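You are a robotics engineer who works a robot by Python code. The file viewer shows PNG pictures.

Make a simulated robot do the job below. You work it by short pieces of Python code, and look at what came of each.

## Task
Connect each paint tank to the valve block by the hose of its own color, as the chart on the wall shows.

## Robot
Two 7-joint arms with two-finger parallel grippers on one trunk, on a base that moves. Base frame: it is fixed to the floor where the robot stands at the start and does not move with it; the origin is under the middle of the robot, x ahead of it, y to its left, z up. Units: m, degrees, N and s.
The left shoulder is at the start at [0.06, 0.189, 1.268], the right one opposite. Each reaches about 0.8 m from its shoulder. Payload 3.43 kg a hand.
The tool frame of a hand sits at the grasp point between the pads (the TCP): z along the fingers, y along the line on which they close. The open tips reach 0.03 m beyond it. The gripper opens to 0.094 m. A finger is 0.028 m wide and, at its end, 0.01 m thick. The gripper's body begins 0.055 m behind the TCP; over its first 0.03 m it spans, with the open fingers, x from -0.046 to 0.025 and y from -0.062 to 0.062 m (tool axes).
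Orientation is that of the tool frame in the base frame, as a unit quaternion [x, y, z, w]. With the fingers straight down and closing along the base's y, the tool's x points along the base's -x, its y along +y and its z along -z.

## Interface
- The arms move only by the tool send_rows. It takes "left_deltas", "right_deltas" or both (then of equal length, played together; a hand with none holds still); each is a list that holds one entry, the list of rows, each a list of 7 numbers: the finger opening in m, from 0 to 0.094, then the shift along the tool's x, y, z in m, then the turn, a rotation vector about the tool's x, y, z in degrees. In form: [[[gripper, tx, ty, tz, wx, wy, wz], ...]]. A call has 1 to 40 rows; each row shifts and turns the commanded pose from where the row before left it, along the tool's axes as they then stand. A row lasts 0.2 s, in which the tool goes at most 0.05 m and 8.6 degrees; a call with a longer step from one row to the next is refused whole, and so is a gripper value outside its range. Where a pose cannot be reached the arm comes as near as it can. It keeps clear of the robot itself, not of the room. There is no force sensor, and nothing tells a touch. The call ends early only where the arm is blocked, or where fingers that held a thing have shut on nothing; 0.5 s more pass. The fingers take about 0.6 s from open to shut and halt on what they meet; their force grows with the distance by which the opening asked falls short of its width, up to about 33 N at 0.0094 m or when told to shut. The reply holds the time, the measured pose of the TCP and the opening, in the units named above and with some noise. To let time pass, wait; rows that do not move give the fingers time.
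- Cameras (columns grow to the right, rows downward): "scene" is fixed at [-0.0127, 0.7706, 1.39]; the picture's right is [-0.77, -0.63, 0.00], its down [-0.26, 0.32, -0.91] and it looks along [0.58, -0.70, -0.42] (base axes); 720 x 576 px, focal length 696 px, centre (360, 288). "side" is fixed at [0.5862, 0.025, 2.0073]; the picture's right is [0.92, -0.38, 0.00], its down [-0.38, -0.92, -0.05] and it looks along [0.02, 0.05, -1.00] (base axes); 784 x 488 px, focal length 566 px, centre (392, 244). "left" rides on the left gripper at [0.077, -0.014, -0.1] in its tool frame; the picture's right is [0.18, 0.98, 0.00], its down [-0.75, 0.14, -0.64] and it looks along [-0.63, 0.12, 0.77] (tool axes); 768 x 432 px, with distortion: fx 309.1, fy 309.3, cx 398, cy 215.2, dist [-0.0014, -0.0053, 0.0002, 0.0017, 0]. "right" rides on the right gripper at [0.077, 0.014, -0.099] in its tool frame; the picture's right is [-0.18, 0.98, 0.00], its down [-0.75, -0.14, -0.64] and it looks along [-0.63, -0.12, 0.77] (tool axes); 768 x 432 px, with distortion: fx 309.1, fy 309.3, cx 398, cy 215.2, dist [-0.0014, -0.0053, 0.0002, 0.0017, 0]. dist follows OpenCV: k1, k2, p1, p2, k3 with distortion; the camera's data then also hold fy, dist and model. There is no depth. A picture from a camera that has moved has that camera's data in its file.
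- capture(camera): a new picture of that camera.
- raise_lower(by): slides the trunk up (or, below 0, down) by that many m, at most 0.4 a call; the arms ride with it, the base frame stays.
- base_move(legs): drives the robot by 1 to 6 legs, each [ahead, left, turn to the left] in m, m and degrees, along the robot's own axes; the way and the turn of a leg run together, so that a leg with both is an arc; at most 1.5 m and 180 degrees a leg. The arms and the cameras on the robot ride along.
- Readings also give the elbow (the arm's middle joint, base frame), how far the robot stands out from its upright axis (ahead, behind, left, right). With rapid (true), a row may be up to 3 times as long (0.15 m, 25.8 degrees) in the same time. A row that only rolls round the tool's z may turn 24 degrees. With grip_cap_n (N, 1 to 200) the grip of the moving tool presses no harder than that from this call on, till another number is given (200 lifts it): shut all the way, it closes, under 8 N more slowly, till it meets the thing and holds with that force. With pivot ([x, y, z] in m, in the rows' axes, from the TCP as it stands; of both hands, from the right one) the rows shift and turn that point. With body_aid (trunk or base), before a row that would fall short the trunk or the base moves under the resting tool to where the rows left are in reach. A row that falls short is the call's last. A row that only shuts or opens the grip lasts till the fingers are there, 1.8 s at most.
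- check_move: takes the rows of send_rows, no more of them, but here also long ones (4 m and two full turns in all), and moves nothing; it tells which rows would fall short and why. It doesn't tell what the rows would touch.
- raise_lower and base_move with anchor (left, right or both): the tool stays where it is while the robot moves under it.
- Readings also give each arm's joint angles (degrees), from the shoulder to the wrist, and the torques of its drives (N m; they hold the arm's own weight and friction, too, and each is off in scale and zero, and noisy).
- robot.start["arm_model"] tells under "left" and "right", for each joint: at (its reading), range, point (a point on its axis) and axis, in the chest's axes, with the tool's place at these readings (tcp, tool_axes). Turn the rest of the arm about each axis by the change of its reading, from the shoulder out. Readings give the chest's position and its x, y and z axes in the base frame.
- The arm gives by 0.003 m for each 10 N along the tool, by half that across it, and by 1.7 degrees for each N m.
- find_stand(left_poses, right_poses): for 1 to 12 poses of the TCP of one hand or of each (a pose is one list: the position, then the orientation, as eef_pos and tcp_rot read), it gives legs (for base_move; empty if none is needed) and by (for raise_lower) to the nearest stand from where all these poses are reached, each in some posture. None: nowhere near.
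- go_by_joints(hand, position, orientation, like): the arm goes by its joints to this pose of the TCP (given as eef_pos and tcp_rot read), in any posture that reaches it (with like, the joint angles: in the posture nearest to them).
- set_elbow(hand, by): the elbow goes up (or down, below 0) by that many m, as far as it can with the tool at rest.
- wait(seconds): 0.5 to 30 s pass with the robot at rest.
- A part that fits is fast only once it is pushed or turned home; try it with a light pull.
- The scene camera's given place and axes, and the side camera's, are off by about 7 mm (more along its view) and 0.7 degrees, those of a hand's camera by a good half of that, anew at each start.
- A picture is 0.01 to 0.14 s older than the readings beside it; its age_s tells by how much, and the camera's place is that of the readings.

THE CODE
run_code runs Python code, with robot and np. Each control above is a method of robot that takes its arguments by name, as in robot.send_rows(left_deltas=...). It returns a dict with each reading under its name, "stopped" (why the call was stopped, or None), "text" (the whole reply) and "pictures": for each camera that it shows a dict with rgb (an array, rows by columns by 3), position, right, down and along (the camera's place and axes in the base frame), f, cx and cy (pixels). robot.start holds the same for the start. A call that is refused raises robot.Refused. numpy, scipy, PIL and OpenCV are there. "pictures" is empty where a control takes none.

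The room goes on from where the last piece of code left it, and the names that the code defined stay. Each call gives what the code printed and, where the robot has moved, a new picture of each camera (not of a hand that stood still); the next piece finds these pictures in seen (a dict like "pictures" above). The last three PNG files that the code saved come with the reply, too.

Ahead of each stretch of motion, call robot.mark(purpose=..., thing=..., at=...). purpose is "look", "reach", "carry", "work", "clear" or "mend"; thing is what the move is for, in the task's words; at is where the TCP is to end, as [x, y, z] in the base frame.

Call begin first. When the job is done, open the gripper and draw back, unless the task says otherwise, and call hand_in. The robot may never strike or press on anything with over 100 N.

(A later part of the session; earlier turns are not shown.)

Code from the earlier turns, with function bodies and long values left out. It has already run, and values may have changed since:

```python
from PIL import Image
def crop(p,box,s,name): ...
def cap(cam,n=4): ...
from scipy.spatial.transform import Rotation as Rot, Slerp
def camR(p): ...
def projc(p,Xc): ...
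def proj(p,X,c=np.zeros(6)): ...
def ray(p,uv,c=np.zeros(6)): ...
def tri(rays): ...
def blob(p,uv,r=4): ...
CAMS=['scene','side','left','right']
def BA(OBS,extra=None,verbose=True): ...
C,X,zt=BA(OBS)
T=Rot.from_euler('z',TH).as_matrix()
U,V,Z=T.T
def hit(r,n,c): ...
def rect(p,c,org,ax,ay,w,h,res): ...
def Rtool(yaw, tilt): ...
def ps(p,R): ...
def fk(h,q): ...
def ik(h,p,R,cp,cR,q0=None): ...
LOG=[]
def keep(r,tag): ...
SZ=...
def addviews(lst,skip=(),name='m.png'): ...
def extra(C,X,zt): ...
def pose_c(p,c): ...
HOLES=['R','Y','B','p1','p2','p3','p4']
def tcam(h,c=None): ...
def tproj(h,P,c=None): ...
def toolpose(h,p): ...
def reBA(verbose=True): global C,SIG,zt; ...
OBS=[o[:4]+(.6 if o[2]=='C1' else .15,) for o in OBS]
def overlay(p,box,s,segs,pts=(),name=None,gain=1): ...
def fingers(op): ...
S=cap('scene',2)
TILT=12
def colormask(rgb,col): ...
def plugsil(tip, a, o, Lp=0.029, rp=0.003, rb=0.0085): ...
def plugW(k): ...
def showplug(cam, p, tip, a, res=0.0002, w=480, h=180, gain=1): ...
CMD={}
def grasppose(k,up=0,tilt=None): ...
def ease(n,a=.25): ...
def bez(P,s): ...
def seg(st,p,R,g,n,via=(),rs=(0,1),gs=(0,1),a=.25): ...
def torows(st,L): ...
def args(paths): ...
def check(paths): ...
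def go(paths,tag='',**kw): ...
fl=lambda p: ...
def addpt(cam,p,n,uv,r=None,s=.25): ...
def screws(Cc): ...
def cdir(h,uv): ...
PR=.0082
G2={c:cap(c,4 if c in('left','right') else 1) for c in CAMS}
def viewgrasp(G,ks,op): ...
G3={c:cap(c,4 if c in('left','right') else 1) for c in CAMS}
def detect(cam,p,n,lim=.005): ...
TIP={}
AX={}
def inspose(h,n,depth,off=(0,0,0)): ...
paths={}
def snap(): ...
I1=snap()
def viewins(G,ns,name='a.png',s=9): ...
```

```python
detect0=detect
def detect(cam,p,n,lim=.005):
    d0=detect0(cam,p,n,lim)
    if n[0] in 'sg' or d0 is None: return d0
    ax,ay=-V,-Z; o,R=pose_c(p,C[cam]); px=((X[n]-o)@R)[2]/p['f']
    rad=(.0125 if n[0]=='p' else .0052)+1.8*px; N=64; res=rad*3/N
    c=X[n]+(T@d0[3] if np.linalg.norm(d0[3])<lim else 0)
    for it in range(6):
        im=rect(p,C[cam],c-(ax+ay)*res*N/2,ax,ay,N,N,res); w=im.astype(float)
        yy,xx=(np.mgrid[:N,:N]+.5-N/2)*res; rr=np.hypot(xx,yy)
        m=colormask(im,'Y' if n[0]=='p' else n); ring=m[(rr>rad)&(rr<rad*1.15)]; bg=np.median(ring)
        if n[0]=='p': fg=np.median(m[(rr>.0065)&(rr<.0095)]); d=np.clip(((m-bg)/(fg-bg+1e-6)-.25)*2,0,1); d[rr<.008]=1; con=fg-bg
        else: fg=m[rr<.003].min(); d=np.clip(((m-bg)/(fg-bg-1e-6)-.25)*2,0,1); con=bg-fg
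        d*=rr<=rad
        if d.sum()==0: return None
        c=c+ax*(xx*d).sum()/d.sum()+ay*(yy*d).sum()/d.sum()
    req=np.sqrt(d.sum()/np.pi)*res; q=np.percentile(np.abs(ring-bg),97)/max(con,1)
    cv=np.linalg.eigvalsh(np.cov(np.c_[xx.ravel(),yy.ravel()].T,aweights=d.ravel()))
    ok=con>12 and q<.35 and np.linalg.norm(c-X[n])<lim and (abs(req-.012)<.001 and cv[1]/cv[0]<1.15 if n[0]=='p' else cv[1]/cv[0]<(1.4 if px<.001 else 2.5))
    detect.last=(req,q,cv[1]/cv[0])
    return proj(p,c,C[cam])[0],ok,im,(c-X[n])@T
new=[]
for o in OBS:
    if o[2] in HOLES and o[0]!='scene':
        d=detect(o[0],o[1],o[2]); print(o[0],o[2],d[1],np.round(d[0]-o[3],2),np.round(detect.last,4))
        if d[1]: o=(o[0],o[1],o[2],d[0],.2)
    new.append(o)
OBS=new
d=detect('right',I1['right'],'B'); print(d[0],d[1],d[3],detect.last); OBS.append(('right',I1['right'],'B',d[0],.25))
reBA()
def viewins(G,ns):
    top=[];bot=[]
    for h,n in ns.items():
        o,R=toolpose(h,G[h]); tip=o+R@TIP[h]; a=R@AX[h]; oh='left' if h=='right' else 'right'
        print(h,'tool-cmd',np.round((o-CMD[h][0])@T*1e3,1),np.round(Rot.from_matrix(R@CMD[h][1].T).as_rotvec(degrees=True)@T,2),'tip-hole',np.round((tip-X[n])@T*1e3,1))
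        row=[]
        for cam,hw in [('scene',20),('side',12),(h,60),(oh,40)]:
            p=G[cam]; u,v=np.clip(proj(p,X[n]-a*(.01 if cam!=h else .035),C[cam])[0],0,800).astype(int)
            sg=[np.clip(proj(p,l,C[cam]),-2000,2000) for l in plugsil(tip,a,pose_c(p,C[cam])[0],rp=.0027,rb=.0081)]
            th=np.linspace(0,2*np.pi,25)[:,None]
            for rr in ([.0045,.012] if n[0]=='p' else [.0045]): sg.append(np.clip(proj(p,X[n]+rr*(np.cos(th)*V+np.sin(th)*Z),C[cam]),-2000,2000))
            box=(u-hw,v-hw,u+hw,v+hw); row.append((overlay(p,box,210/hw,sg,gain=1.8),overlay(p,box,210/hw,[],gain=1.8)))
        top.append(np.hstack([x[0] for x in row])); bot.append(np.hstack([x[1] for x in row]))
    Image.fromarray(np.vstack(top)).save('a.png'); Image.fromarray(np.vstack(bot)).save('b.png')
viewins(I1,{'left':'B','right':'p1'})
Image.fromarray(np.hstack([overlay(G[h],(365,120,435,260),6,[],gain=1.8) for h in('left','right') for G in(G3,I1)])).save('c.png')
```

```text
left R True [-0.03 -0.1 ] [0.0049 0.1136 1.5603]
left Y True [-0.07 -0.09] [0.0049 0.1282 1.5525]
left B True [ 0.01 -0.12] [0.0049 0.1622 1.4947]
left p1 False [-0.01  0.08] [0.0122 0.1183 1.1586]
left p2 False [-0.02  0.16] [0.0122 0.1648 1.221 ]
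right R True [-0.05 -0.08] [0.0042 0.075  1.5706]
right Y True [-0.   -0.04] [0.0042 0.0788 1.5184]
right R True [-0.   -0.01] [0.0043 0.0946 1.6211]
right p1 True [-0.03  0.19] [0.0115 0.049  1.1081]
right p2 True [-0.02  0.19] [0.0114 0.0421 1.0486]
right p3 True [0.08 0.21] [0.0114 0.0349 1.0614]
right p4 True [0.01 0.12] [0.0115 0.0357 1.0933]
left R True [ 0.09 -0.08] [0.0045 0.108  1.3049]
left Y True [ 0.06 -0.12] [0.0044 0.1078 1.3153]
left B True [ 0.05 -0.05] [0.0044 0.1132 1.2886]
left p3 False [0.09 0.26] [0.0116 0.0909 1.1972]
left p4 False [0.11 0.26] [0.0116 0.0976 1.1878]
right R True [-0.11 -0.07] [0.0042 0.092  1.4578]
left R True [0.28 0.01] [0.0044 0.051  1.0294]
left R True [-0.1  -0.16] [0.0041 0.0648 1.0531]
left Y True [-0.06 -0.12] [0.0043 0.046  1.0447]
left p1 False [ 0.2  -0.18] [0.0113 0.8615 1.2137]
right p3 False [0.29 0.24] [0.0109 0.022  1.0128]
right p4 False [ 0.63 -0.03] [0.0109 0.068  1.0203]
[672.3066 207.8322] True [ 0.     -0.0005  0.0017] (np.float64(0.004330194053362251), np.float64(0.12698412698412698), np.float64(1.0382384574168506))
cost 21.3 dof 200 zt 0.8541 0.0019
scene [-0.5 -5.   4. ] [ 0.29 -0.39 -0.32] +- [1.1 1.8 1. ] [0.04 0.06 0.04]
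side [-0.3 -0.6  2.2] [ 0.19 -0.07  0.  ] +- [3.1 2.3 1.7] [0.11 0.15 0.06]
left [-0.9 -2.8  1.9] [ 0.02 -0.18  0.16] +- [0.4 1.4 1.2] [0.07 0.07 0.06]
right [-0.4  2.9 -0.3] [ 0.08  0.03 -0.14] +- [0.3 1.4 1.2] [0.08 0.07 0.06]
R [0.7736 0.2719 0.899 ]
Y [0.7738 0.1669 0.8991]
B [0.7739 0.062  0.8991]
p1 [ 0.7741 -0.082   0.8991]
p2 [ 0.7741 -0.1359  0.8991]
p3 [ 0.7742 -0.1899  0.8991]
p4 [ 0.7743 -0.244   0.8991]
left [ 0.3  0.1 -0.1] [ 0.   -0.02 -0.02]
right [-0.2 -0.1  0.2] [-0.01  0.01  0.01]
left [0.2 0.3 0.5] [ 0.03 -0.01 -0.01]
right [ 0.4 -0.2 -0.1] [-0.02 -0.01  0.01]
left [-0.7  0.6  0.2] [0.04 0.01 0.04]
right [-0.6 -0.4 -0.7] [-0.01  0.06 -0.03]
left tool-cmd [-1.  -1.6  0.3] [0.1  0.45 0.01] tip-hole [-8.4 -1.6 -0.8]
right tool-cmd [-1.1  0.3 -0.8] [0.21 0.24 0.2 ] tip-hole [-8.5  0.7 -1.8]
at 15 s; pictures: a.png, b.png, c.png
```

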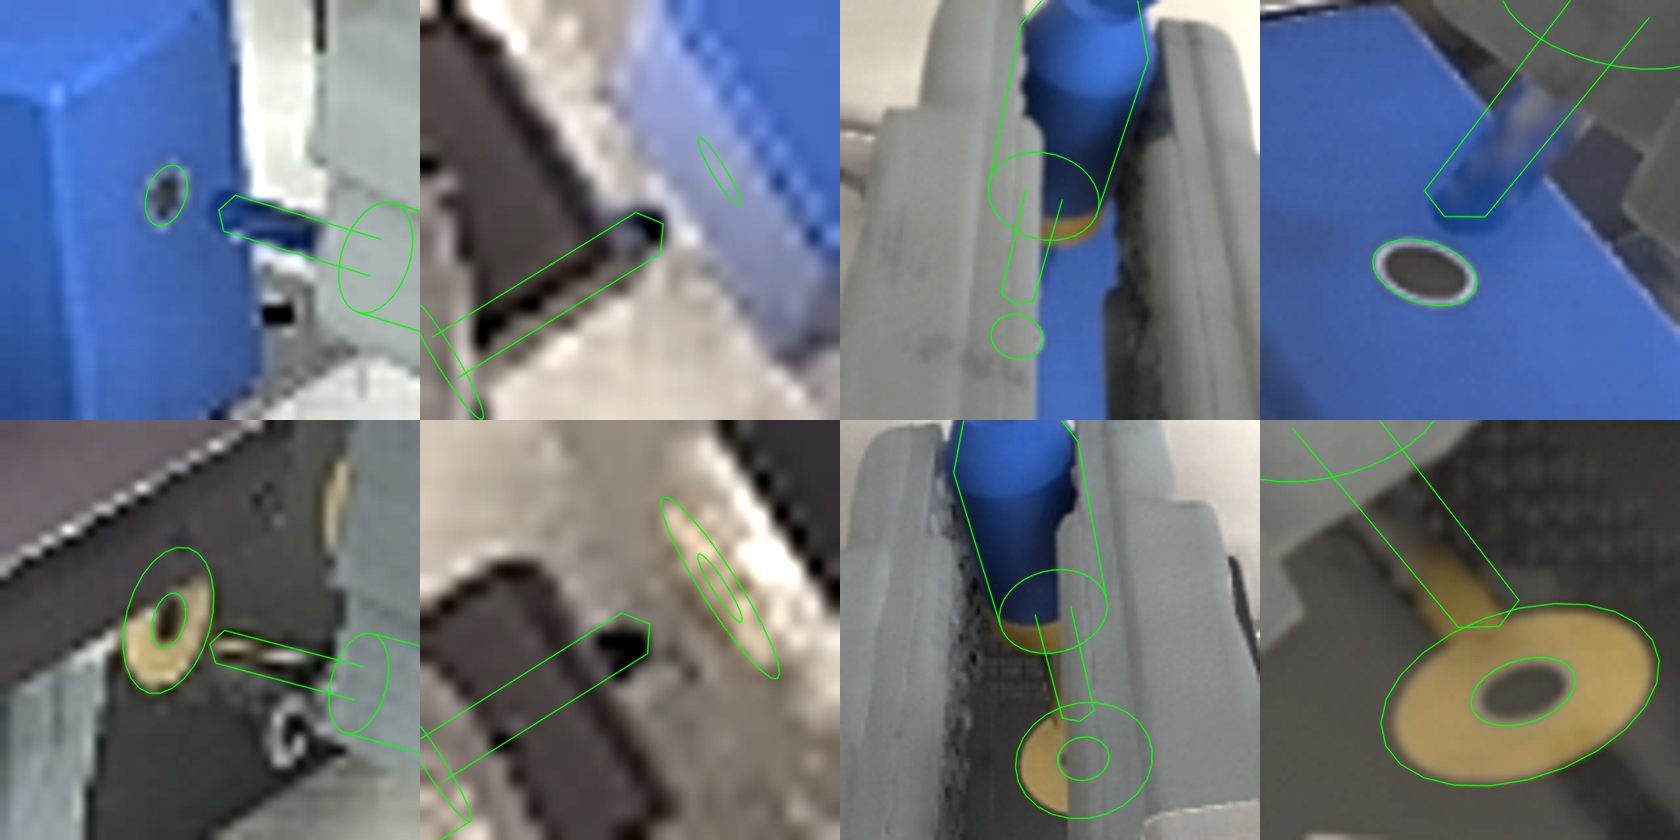

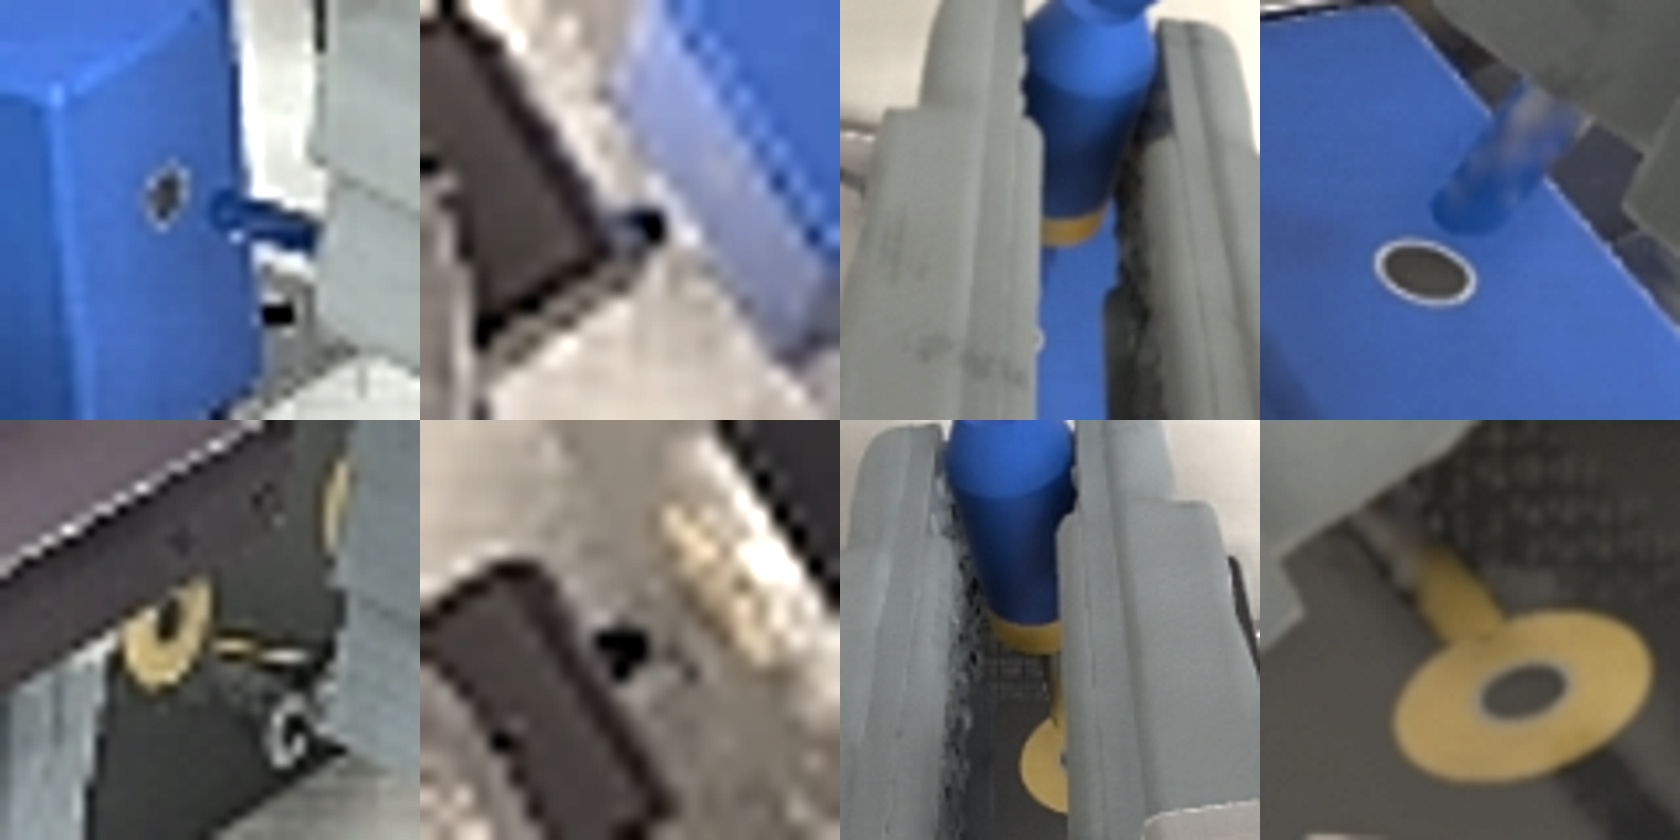

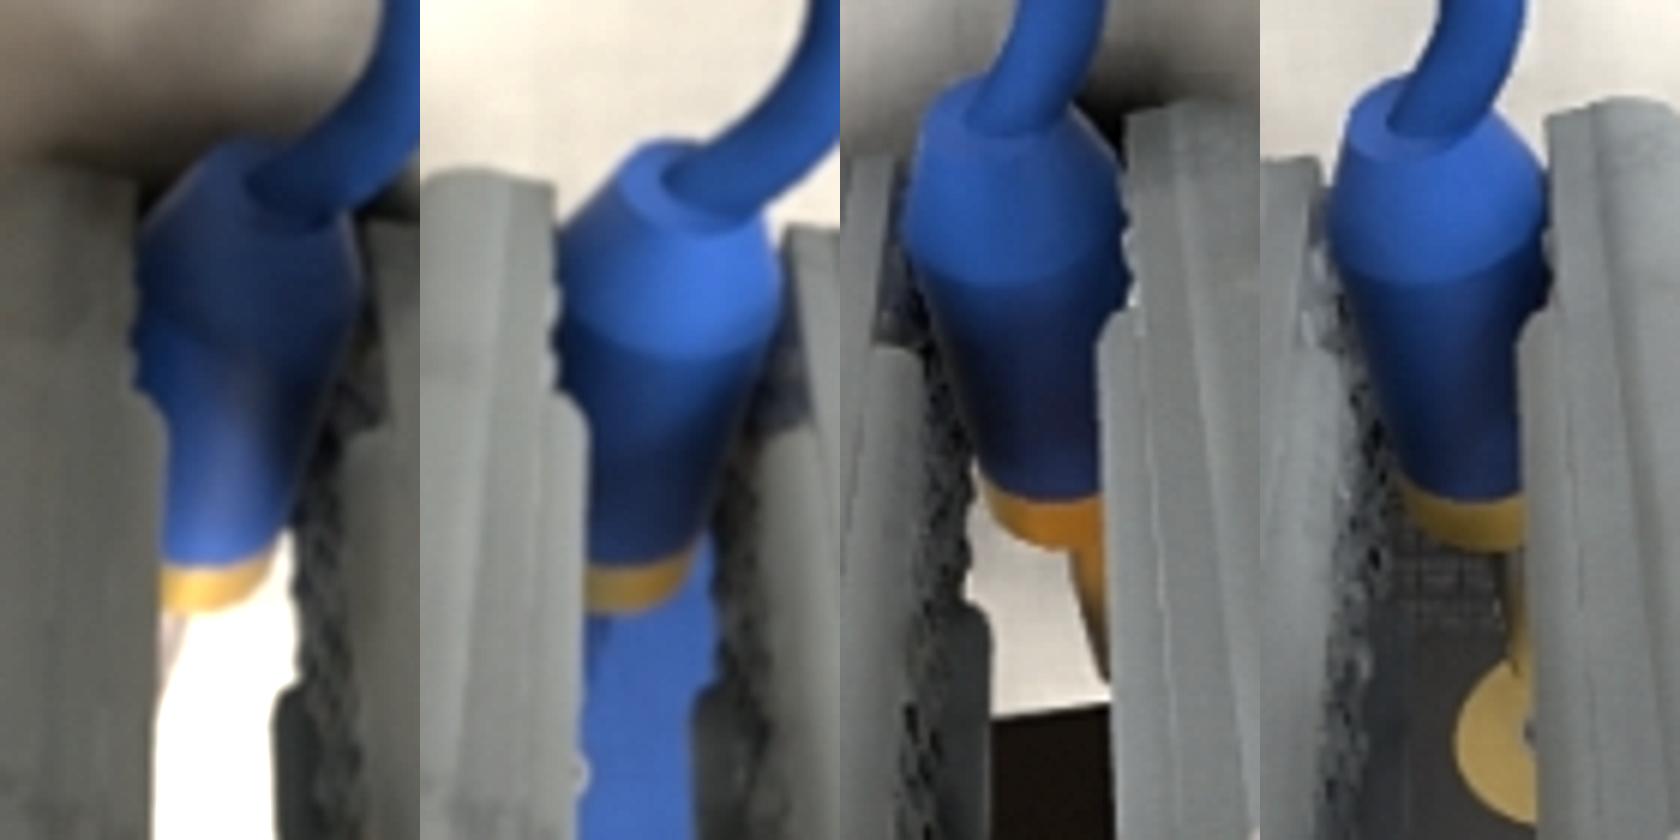

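```python
def shifted(h,d,rot=(0,0,0),st=None):
    p,R,g=CMD[h] if st is None else st; tip=p+R@TIP[h]; R2=Rot.from_rotvec(T@np.array(rot,float),degrees=True).as_matrix()@R
    return [tip+T@np.array(d,float)*1e-3-R2@TIP[h],R2,g]
R0=Rtool(0,TILT)
TIP['left']=TIP['left']+R0.T@T@[.0005,.0002,.00075]; TIP['right']=TIP['right']+R0.T@T@[.0005,-.0004,.00055]
robot.mark(purpose='work',thing='blue hose into blue tank and valve port 1',at=fl(inspose('left','B',.029)[0]))
paths={'left':seg(CMD['left'],*shifted('left',(7,1.35,.05),(0,-.4,0)),2),'right':seg(CMD['right'],*shifted('right',(7,-.3,1.25)),2)}
r=go(paths,'mouthB')
I2=snap(); addviews([(h,I2[h]) for h in('left','right')])
```

```text
t 15.3 stopped None chest [0.1219, 0.0413, 1.1677] [0.1191, 0.0383, 9.3]
["left joints allow a turn about the tool's z of: [190.0, -150.0]", "right joints allow a turn about the tool's z of: [160.0, -180.0]"]
left uvz [0.7198 0.0636 0.9194] err mm [-1.1  0.3  0.1] deg [0.03 0.07 0.05] open 0.0155 
   q [-16.8, 60.1, 3.4, 71.3, -6.4, 33.4, 21.7] tq [-0.35, -12.3, -7.95, -3.28, -0.07, -0.17, -0.07]
right uvz [ 0.7179 -0.0833  0.9197] err mm [-1.5 -1.1 -1.9] deg [0.08 0.24 0.06] open 0.0158 
   q [-9.7, 54.8, 9.5, 72.8, -3.6, 31.1, 12.5] tq [-0.43, -14.76, -12.98, -3.23, -0.11, -0.37, 0.04]
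left  s8[-1.5  0.7  0. ] s10[-1.9  0.   0. ] R[-0.   2.4 -1.8] Y[ 0.   2.  -1.8]
right
at 15 s; pictures: scene, right, left, side, m.png
```

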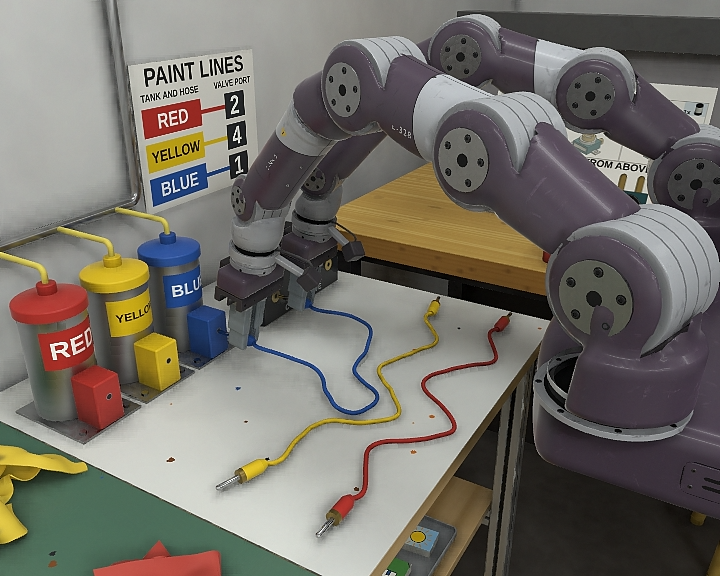

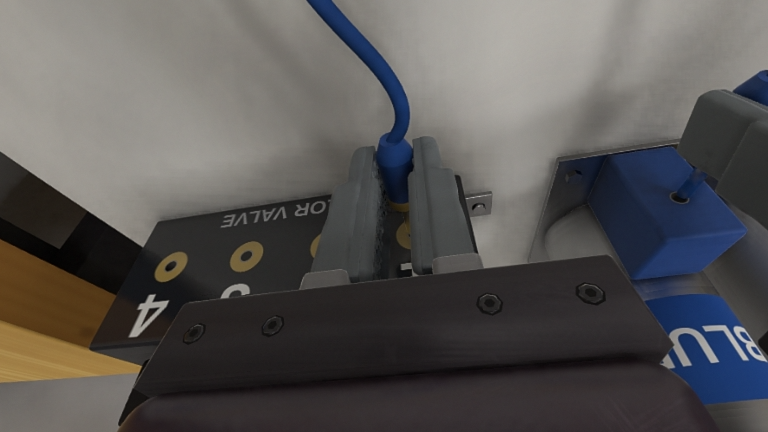

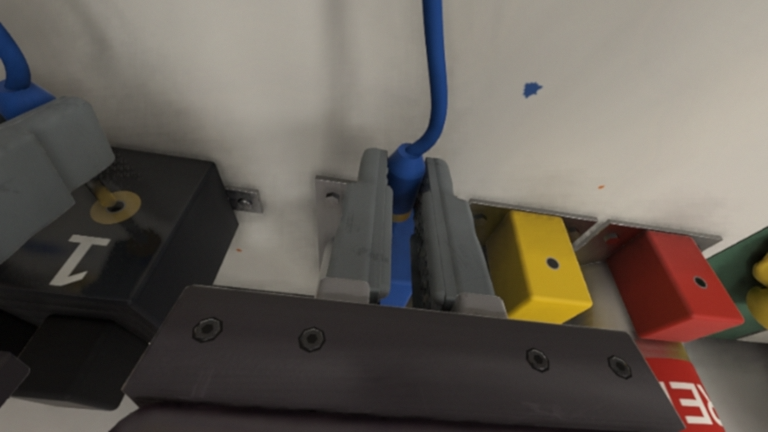

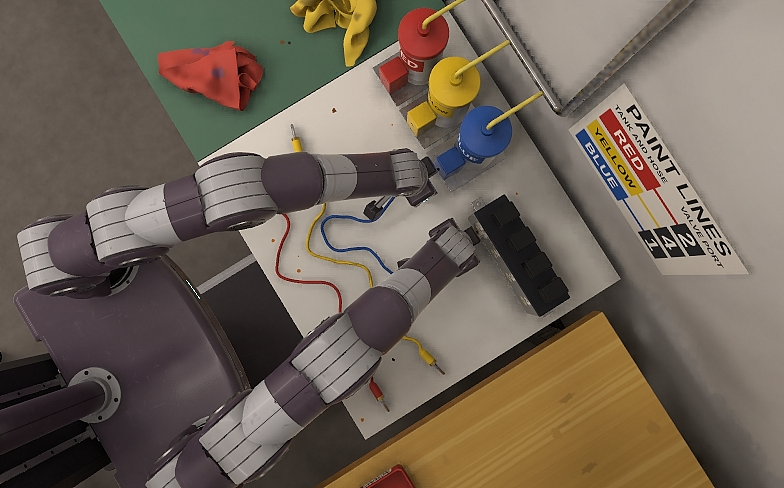

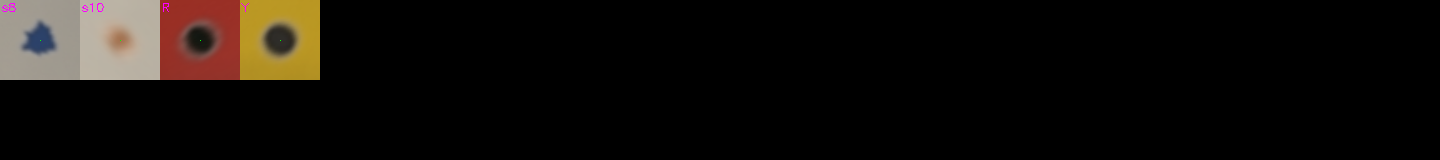

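```python
detect1=detect
def detect(cam,p,n,lim=.005):
    d=detect1(cam,p,n,lim)
    if d and n[0]=='p':
        req,q,e=detect.last
        return d[0],(abs(req-.0112)<.0008 and q<.3 and e<1.12 and np.linalg.norm(d[3])<lim),d[2],d[3]
    return d
OBS=[o for o in OBS if not any(o[1] is G[h] for G,h in[(I2,'left'),(I2,'right'),(I1,'right')])]
addviews([('right',I1['right'])]+[(h,I2[h]) for h in('left','right')])
reBA(); viewins(I2,{'left':'B','right':'p1'})
```

```text
right  B[-0. -0.  0.] p3[-0.   0.3  0.2] p4[0.  0.5 0.2]
left  s8[-1.5  0.7  0. ] s10[-1.9  0.   0. ] R[-0.   2.4 -1.8] Y[ 0.   2.  -1.8]
right  p3[0.  0.2 1. ] p4[-0.   0.5  1. ]
cost 24.6 dof 212 zt 0.8539 0.0019
scene [-0.3 -4.8  3.9] [ 0.29 -0.41 -0.33] +- [1.1 1.8 1. ] [0.04 0.06 0.04]
side [-0.3 -0.6  2.2] [ 0.2  -0.08 -0.01] +- [3.1 2.3 1.6] [0.11 0.15 0.06]
left [-1.  -2.9  2.1] [-0.   -0.16  0.15] +- [0.3 1.4 1.2] [0.07 0.07 0.06]
right [-0.3  2.8 -0.3] [ 0.09  0.04 -0.14] +- [0.3 1.4 1.2] [0.08 0.07 0.06]
R [0.7736 0.2721 0.8988]
Y [0.7737 0.1671 0.8989]
B [0.7739 0.0622 0.8988]
p1 [ 0.7742 -0.0818  0.8989]
p2 [ 0.7742 -0.1358  0.8988]
p3 [ 0.7744 -0.1898  0.8989]
p4 [ 0.7745 -0.2439  0.8989]
left [0.1 0.3 0.4] [ 0.03 -0.   -0.  ]
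right [ 0.5 -0.1 -0.2] [-0.02 -0.01  0.01]
left [-0.8  0.8  0.1] [0.03 0.02 0.03]
right [-0.7 -0.4 -0.6] [-0.01  0.06 -0.04]
left [ 0.8 -0.8  0.8] [ 0.02 -0.08 -0.01]
right [-0.3  0.1 -0.5] [ 0.03  0.04 -0.01]
left tool-cmd [-0.7 -0.6 -0.5] [-0.05  0.21 -0.06] tip-hole [-0.5  0.7 -0.5]
right tool-cmd [-0.7  0.  -1.2] [0.19 0.26 0.1 ] tip-hole [-0.7 -0.5 -0.2]
at 15 s; pictures: m.png, a.png, b.png
```

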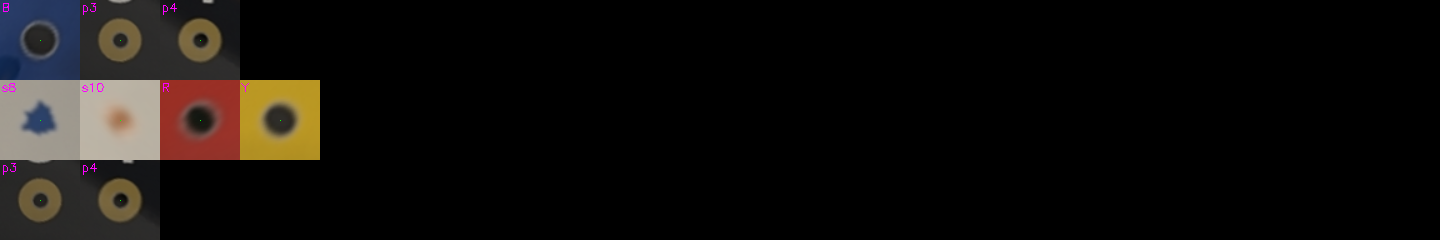

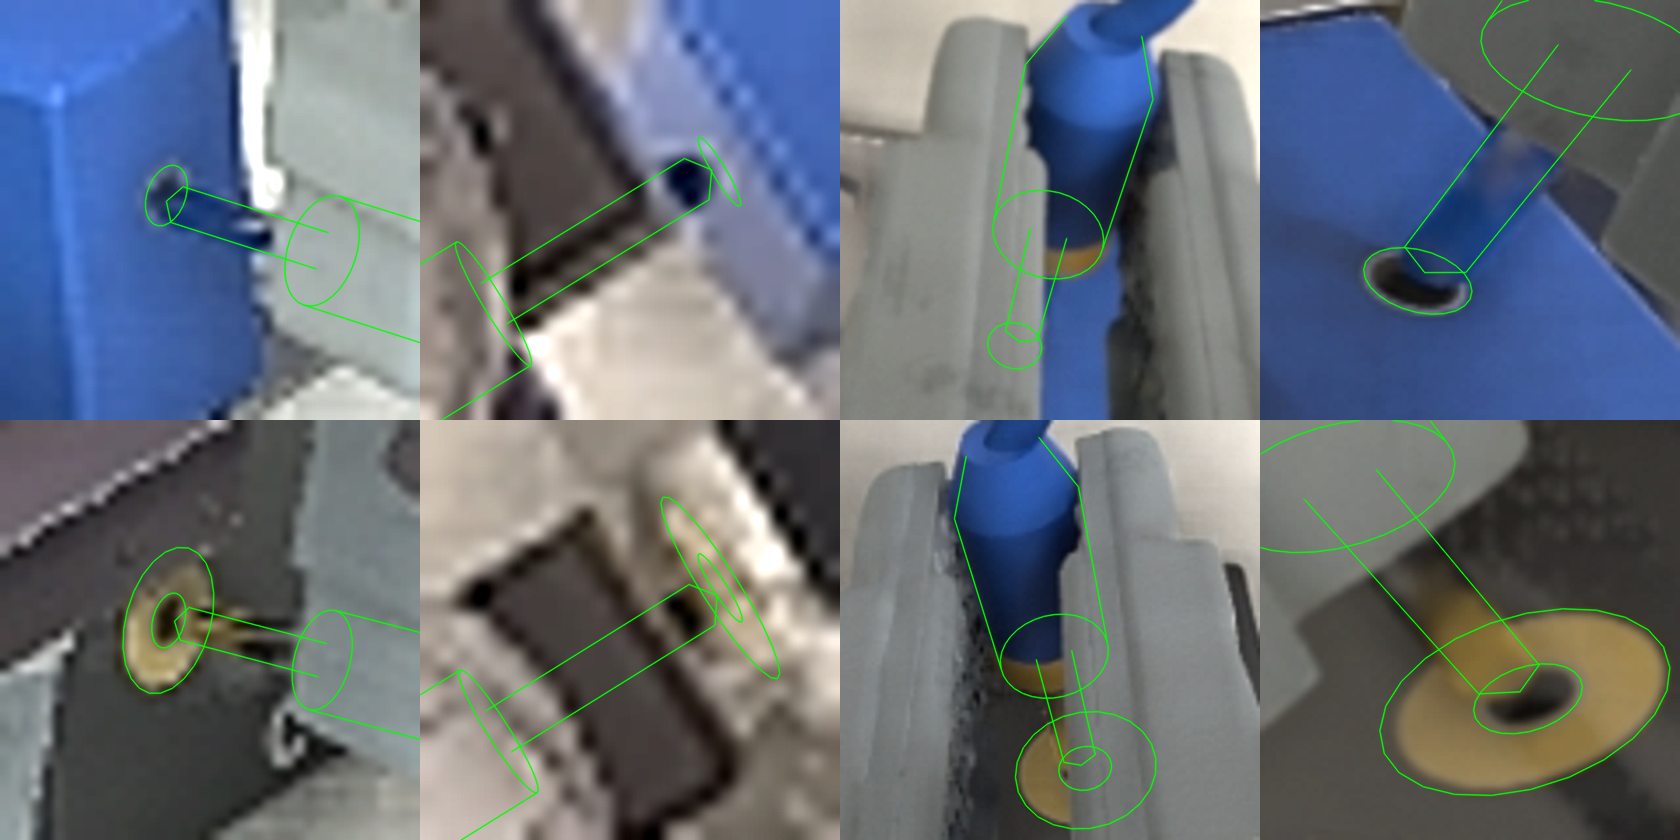

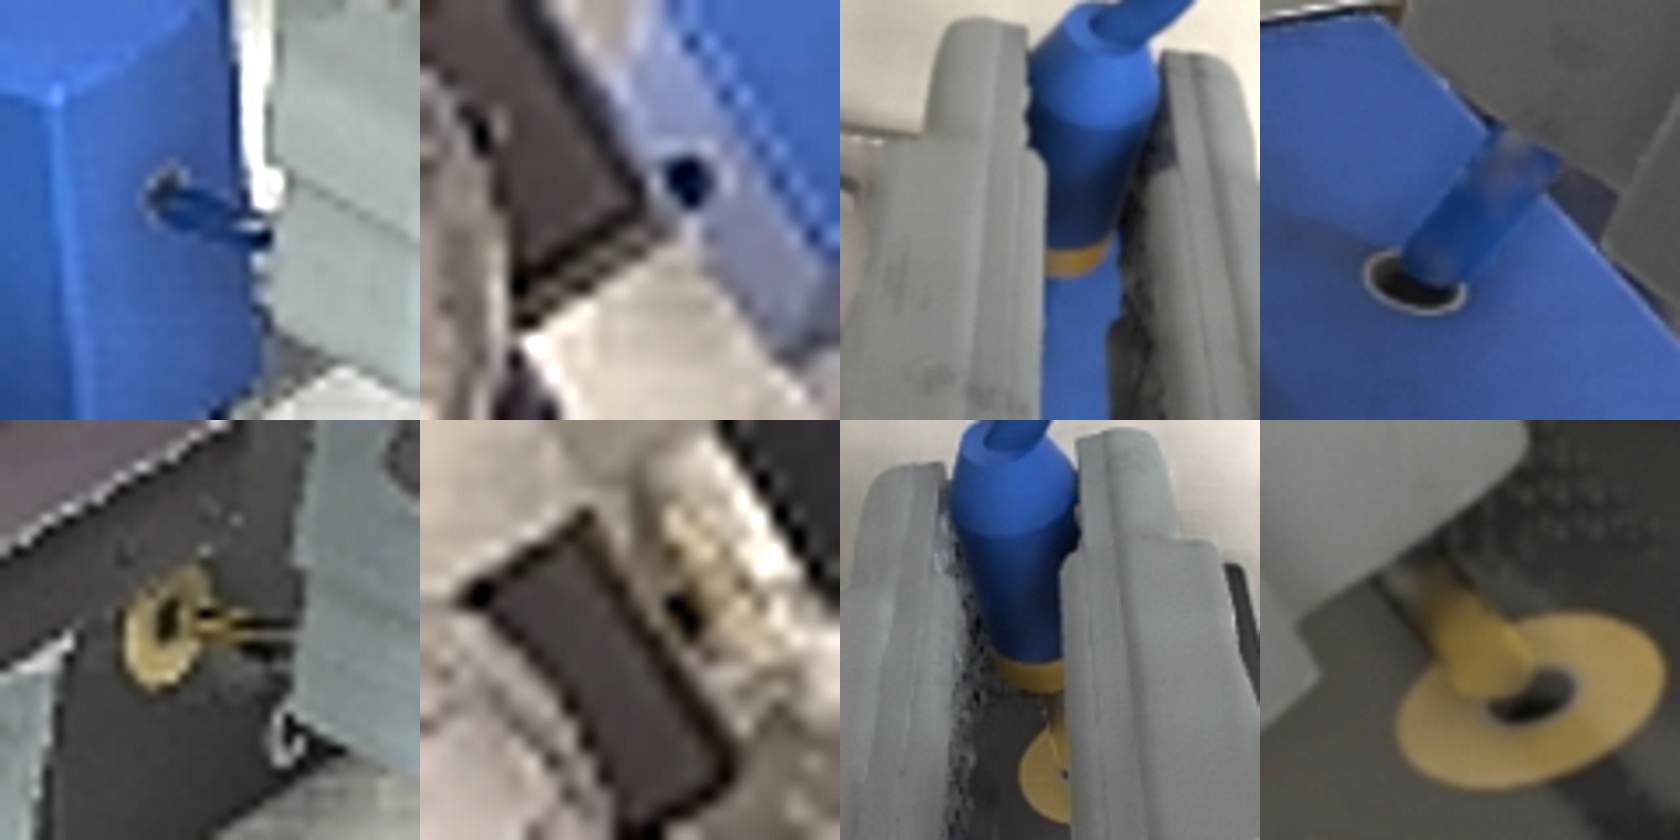

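```python
def push(h,us,dv=0,dz=0,rot=(0,0,0)): return [shifted(h,(u,dv,dz),rot) for u in us]
us=[1,3,6,9,12]
r=go({'left':push('left',us,-.7,.6),'right':push('right',us,.4,.1)},'in1B')
def look(ns,ref=None,skip=()):
    G=snap(); addviews([(h,G[h]) for h in('left','right')],skip=skip,name=None); reBA(False); viewins(G,ns)
    if ref: Image.fromarray(np.hstack([overlay(g[h],(365,120,435,260),6,[],gain=1.8) for h in('left','right') for g in(ref,G)])).save('c.png')
    return G
NB={'left':'B','right':'p1'}
I3=look(NB,I2,skip=('B','p1'))
```

```text
t 16.7 stopped None chest [0.1215, 0.0412, 1.1677] [0.119, 0.0383, 9.3]
["left joints allow a turn about the tool's z of: [190.0, -150.0]", "right joints allow a turn about the tool's z of: [160.0, -180.0]"]
left uvz [0.7319 0.0624 0.9182] err mm [-1.1 -0.3 -1.7] deg [-0.04  0.31 -0.19] open 0.0155 
   q [-16.5, 62.6, 2.1, 67.5, -5.6, 36.1, 20.6] tq [1.66, -13.08, -8.55, -3.91, -0.37, -0.33, 0.03]
right uvz [ 0.7302 -0.0824  0.9194] err mm [-1.2 -0.6 -2.3] deg [0.22 0.58 0.06] open 0.0158 
   q [-9.4, 57.6, 8.0, 69.0, -2.9, 34.1, 11.5] tq [0.77, -15.77, -16.02, -4.53, -0.41, -0.78, 0.1]
left  s8[-1.5 -0.9  0. ] s10[-2.  -1.6  0. ] R[ 0.   1.3 -1.9] Y[ 0.   0.6 -1.9]
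right  p3[-0.   0.8 -1.7] p4[-0.   0.3 -1.8]
cost 28.3 dof 224 zt 0.8533 0.0019
left tool-cmd [-2.1 -1.  -0.9] [-0.13  0.27 -0.21] tip-hole [10.3 -0.7  0.4]
right tool-cmd [-1.6  1.  -1.3] [0.29 0.45 0.16] tip-hole [10.6  0.9  0.3]
at 17 s; pictures: scene, right, left, side, a.png, b.png, c.png
```

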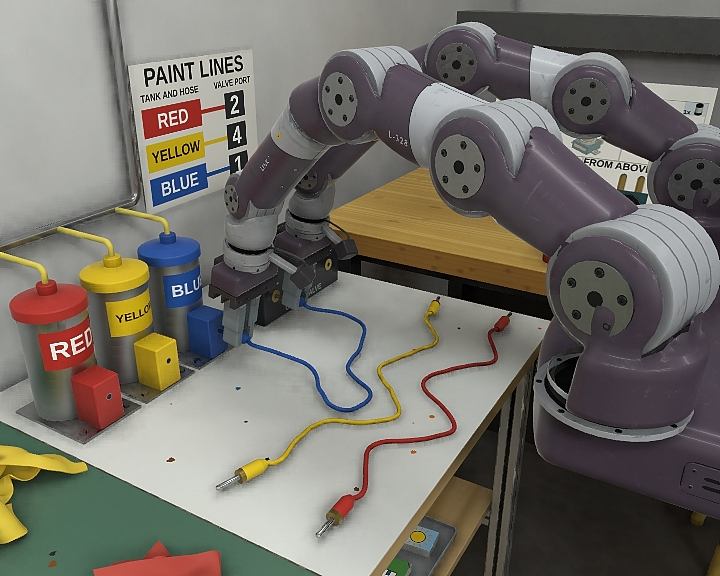

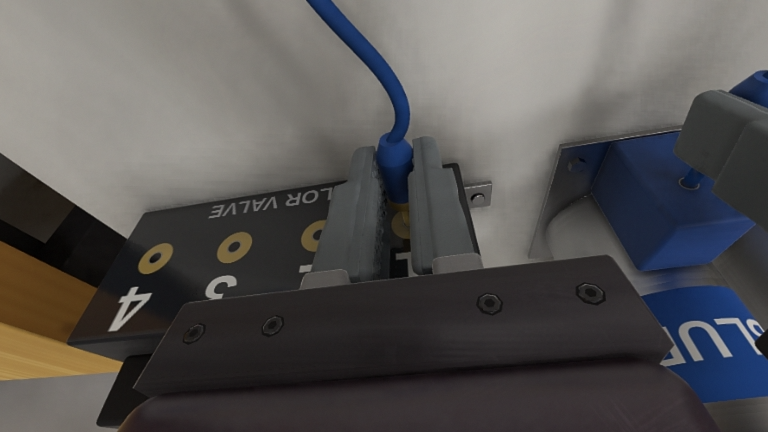

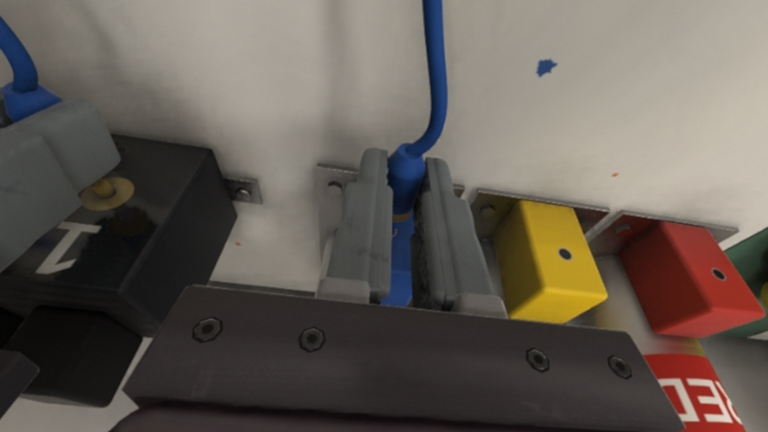

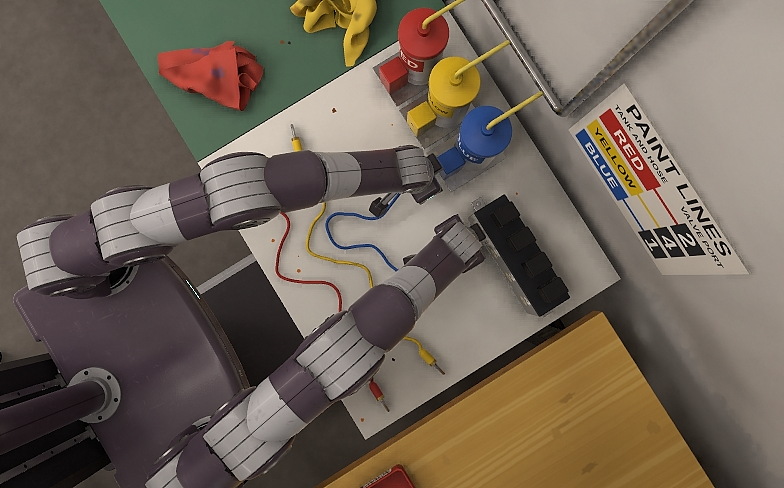

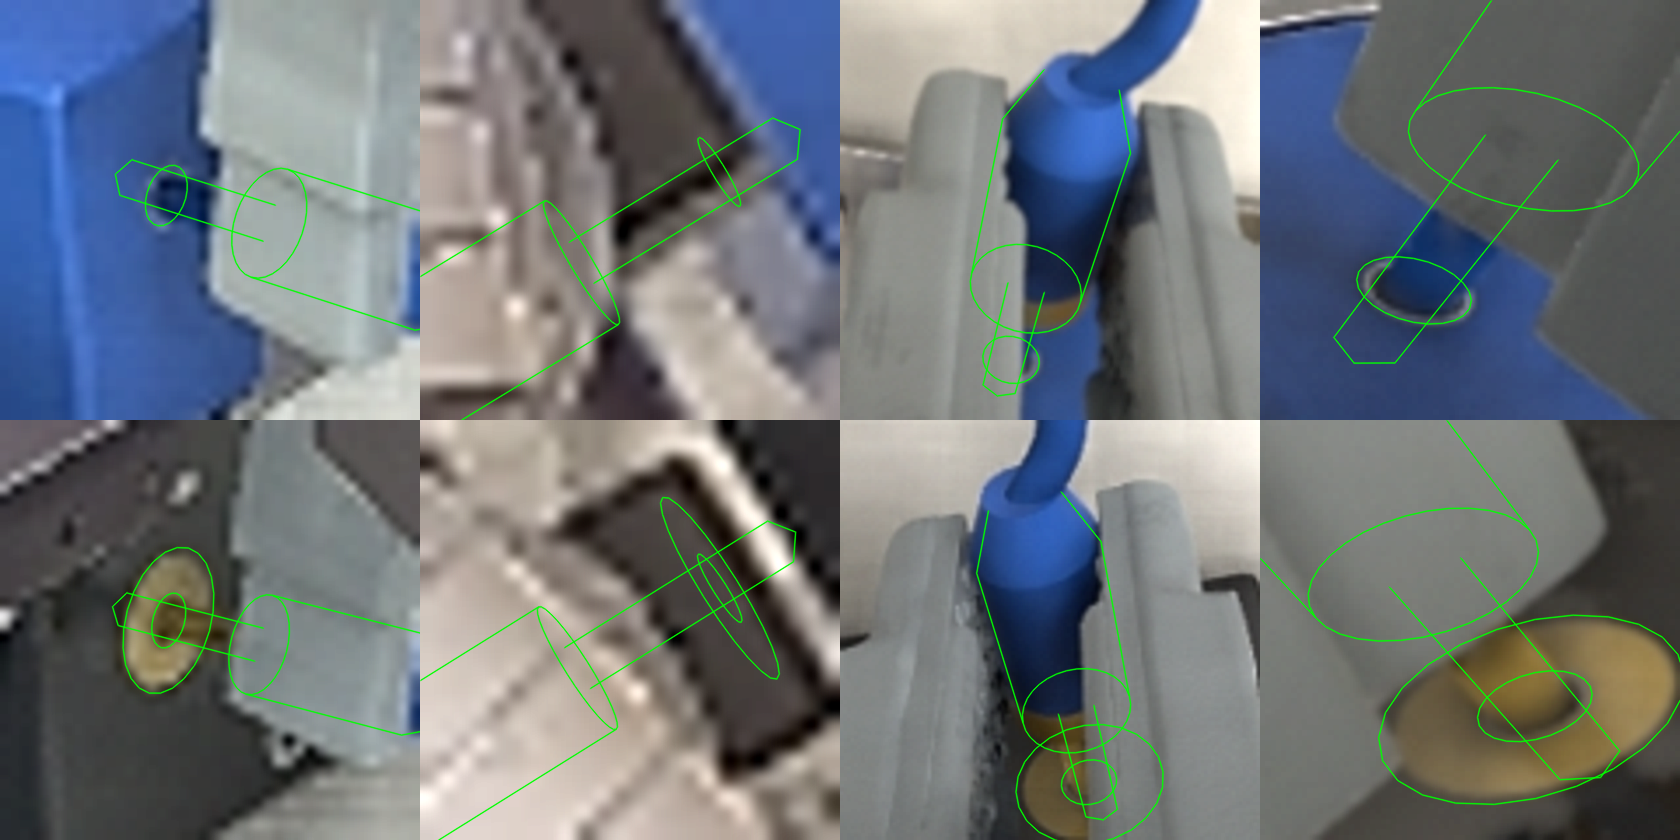

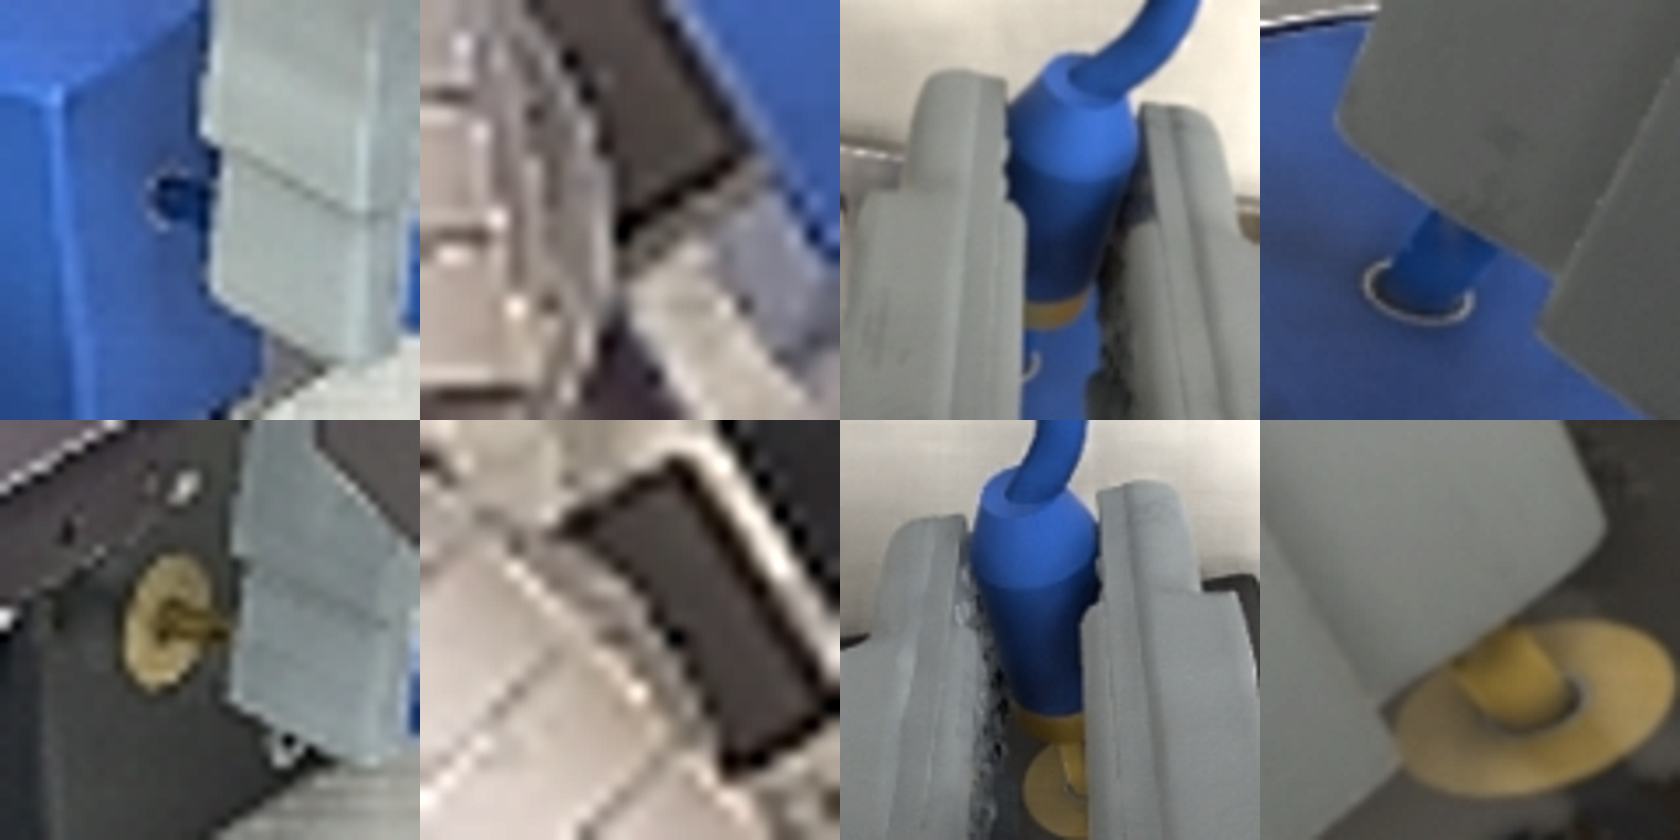

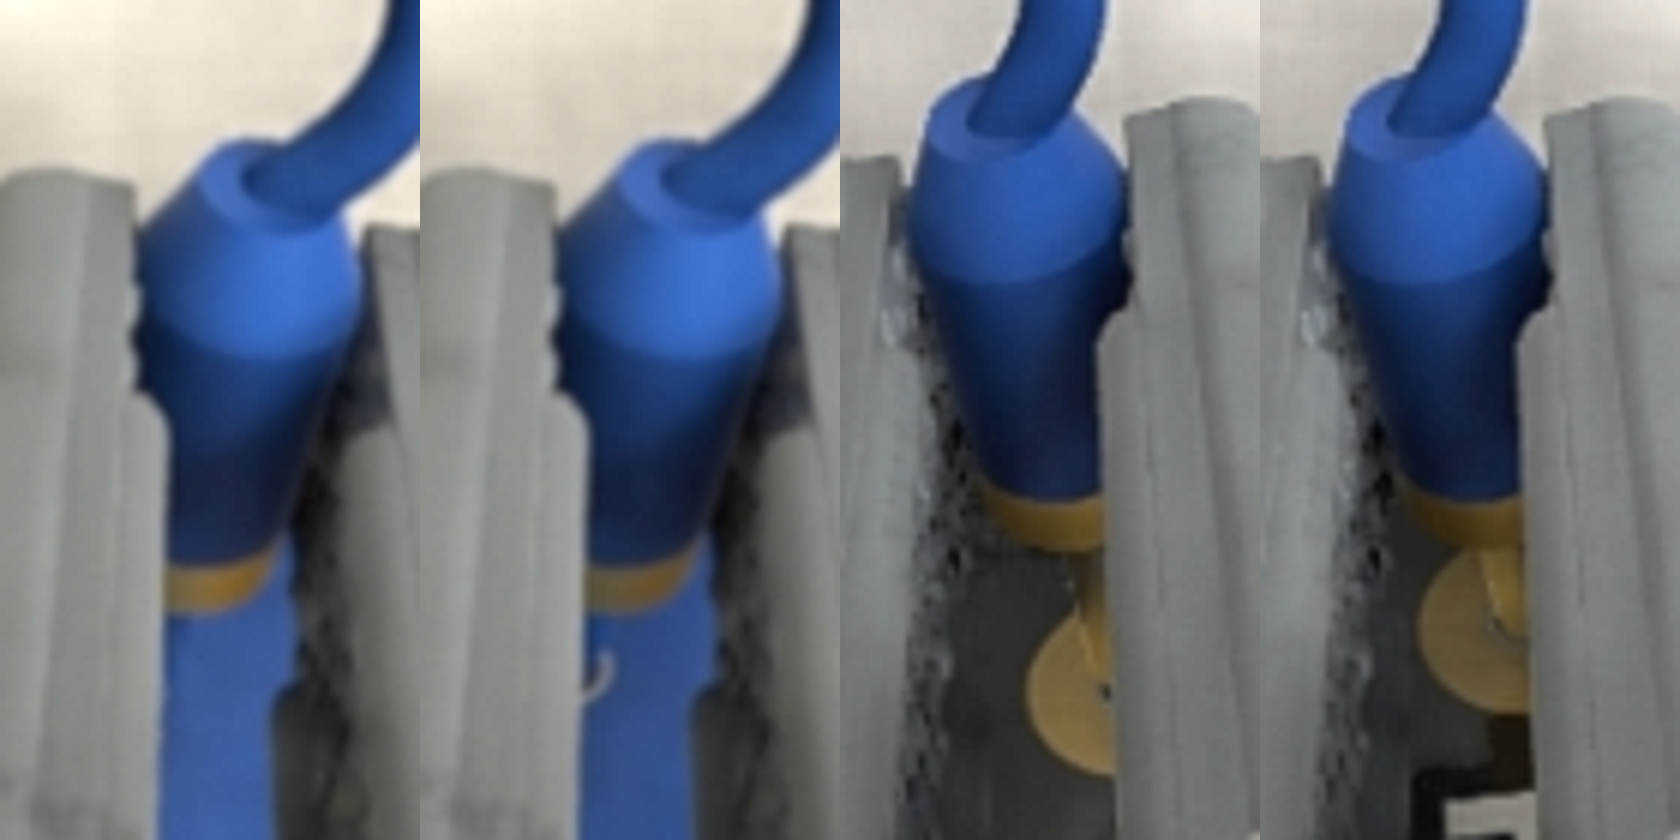

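```python
def force(h,r,r0):
    q=np.array(r[h+'_joint angles']); cR=np.array(r['chest axes']).T
    f=lambda q:(lambda a:a[0]+a[1]@(TIP[h]-AX[h]*.025))(fk(h,q))
    J=np.array([(f(q+.01*e)-f(q))/np.radians(.01) for e in np.eye(7)])
    dt=np.array(r[h+'_joint torques'])-r0[h+'_joint torques']; w=1/np.array([.3,1,1,.4,.1,.1,.1])
    return np.round(cR@np.linalg.lstsq(J*w[:,None],dt*w,rcond=None)[0]@T,1)
rfree=LOG[-2][1]
print([force(h,r,rfree) for h in NB])
us=[4,8,12,15,17.5,19.5,21]
r=go({'left':push('left',us,-.3,-.1),'right':push('right',us,.2,-.4)},'in2B')
print([force(h,r,rfree) for h in NB])
I4=look(NB,I2,skip=('B','p1'))
```

```text
[array([1.6, 2.8, 0.9]), array([ 1.4, -2. ,  3. ])]
t 18.5 stopped None chest [0.1189, 0.0412, 1.1674] [0.119, 0.0383, 9.3]
["left joints allow a turn about the tool's z of: [190.0, -150.0]", "right joints allow a turn about the tool's z of: [160.0, -180.0]"]
left uvz [0.7499 0.0627 0.9188] err mm [-4.1  0.3 -1. ] deg [-0.02  0.55 -0.19] open 0.0155 
   q [-15.9, 68.5, -0.8, 59.2, -4.7, 42.0, 19.0] tq [2.96, -14.08, -9.94, -5.87, -0.62, -1.4, -0.09]
right uvz [ 0.7483 -0.0822  0.92  ] err mm [-4.2 -0.6 -1.3] deg [0.21 0.7  0.18] open 0.0158 
   q [-9.1, 62.8, 5.2, 61.9, -2.5, 39.0, 10.7] tq [1.57, -16.34, -17.61, -5.71, -0.52, -2.2, 0.05]
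[array([6.9, 3.1, 0.7]), array([ 8.8, -1.9, -0.6])]
left  s8[ 0.  -1.4  0. ] s10[-0.6 -2.3  0. ] R[-0.  -1.7 -1.2] Y[-0.  -1.1 -1.2]
right  p2[-0.  -1.8  0.5] p3[-0.  -1.7  0.4] p4[-0.  -1.8  0.3]
cost 32.4 dof 238 zt 0.8532 0.0019
left tool-cmd [-4.4 -0.9 -0.7] [-0.03  0.65 -0.12] tip-hole [28.7 -0.6  0.2]
right tool-cmd [-4.8  0.3 -1. ] [0.31 0.68 0.19] tip-hole [28.2  0.6  0.1]
at 18 s; pictures: scene, right, left, side, a.png, b.png, c.png
```

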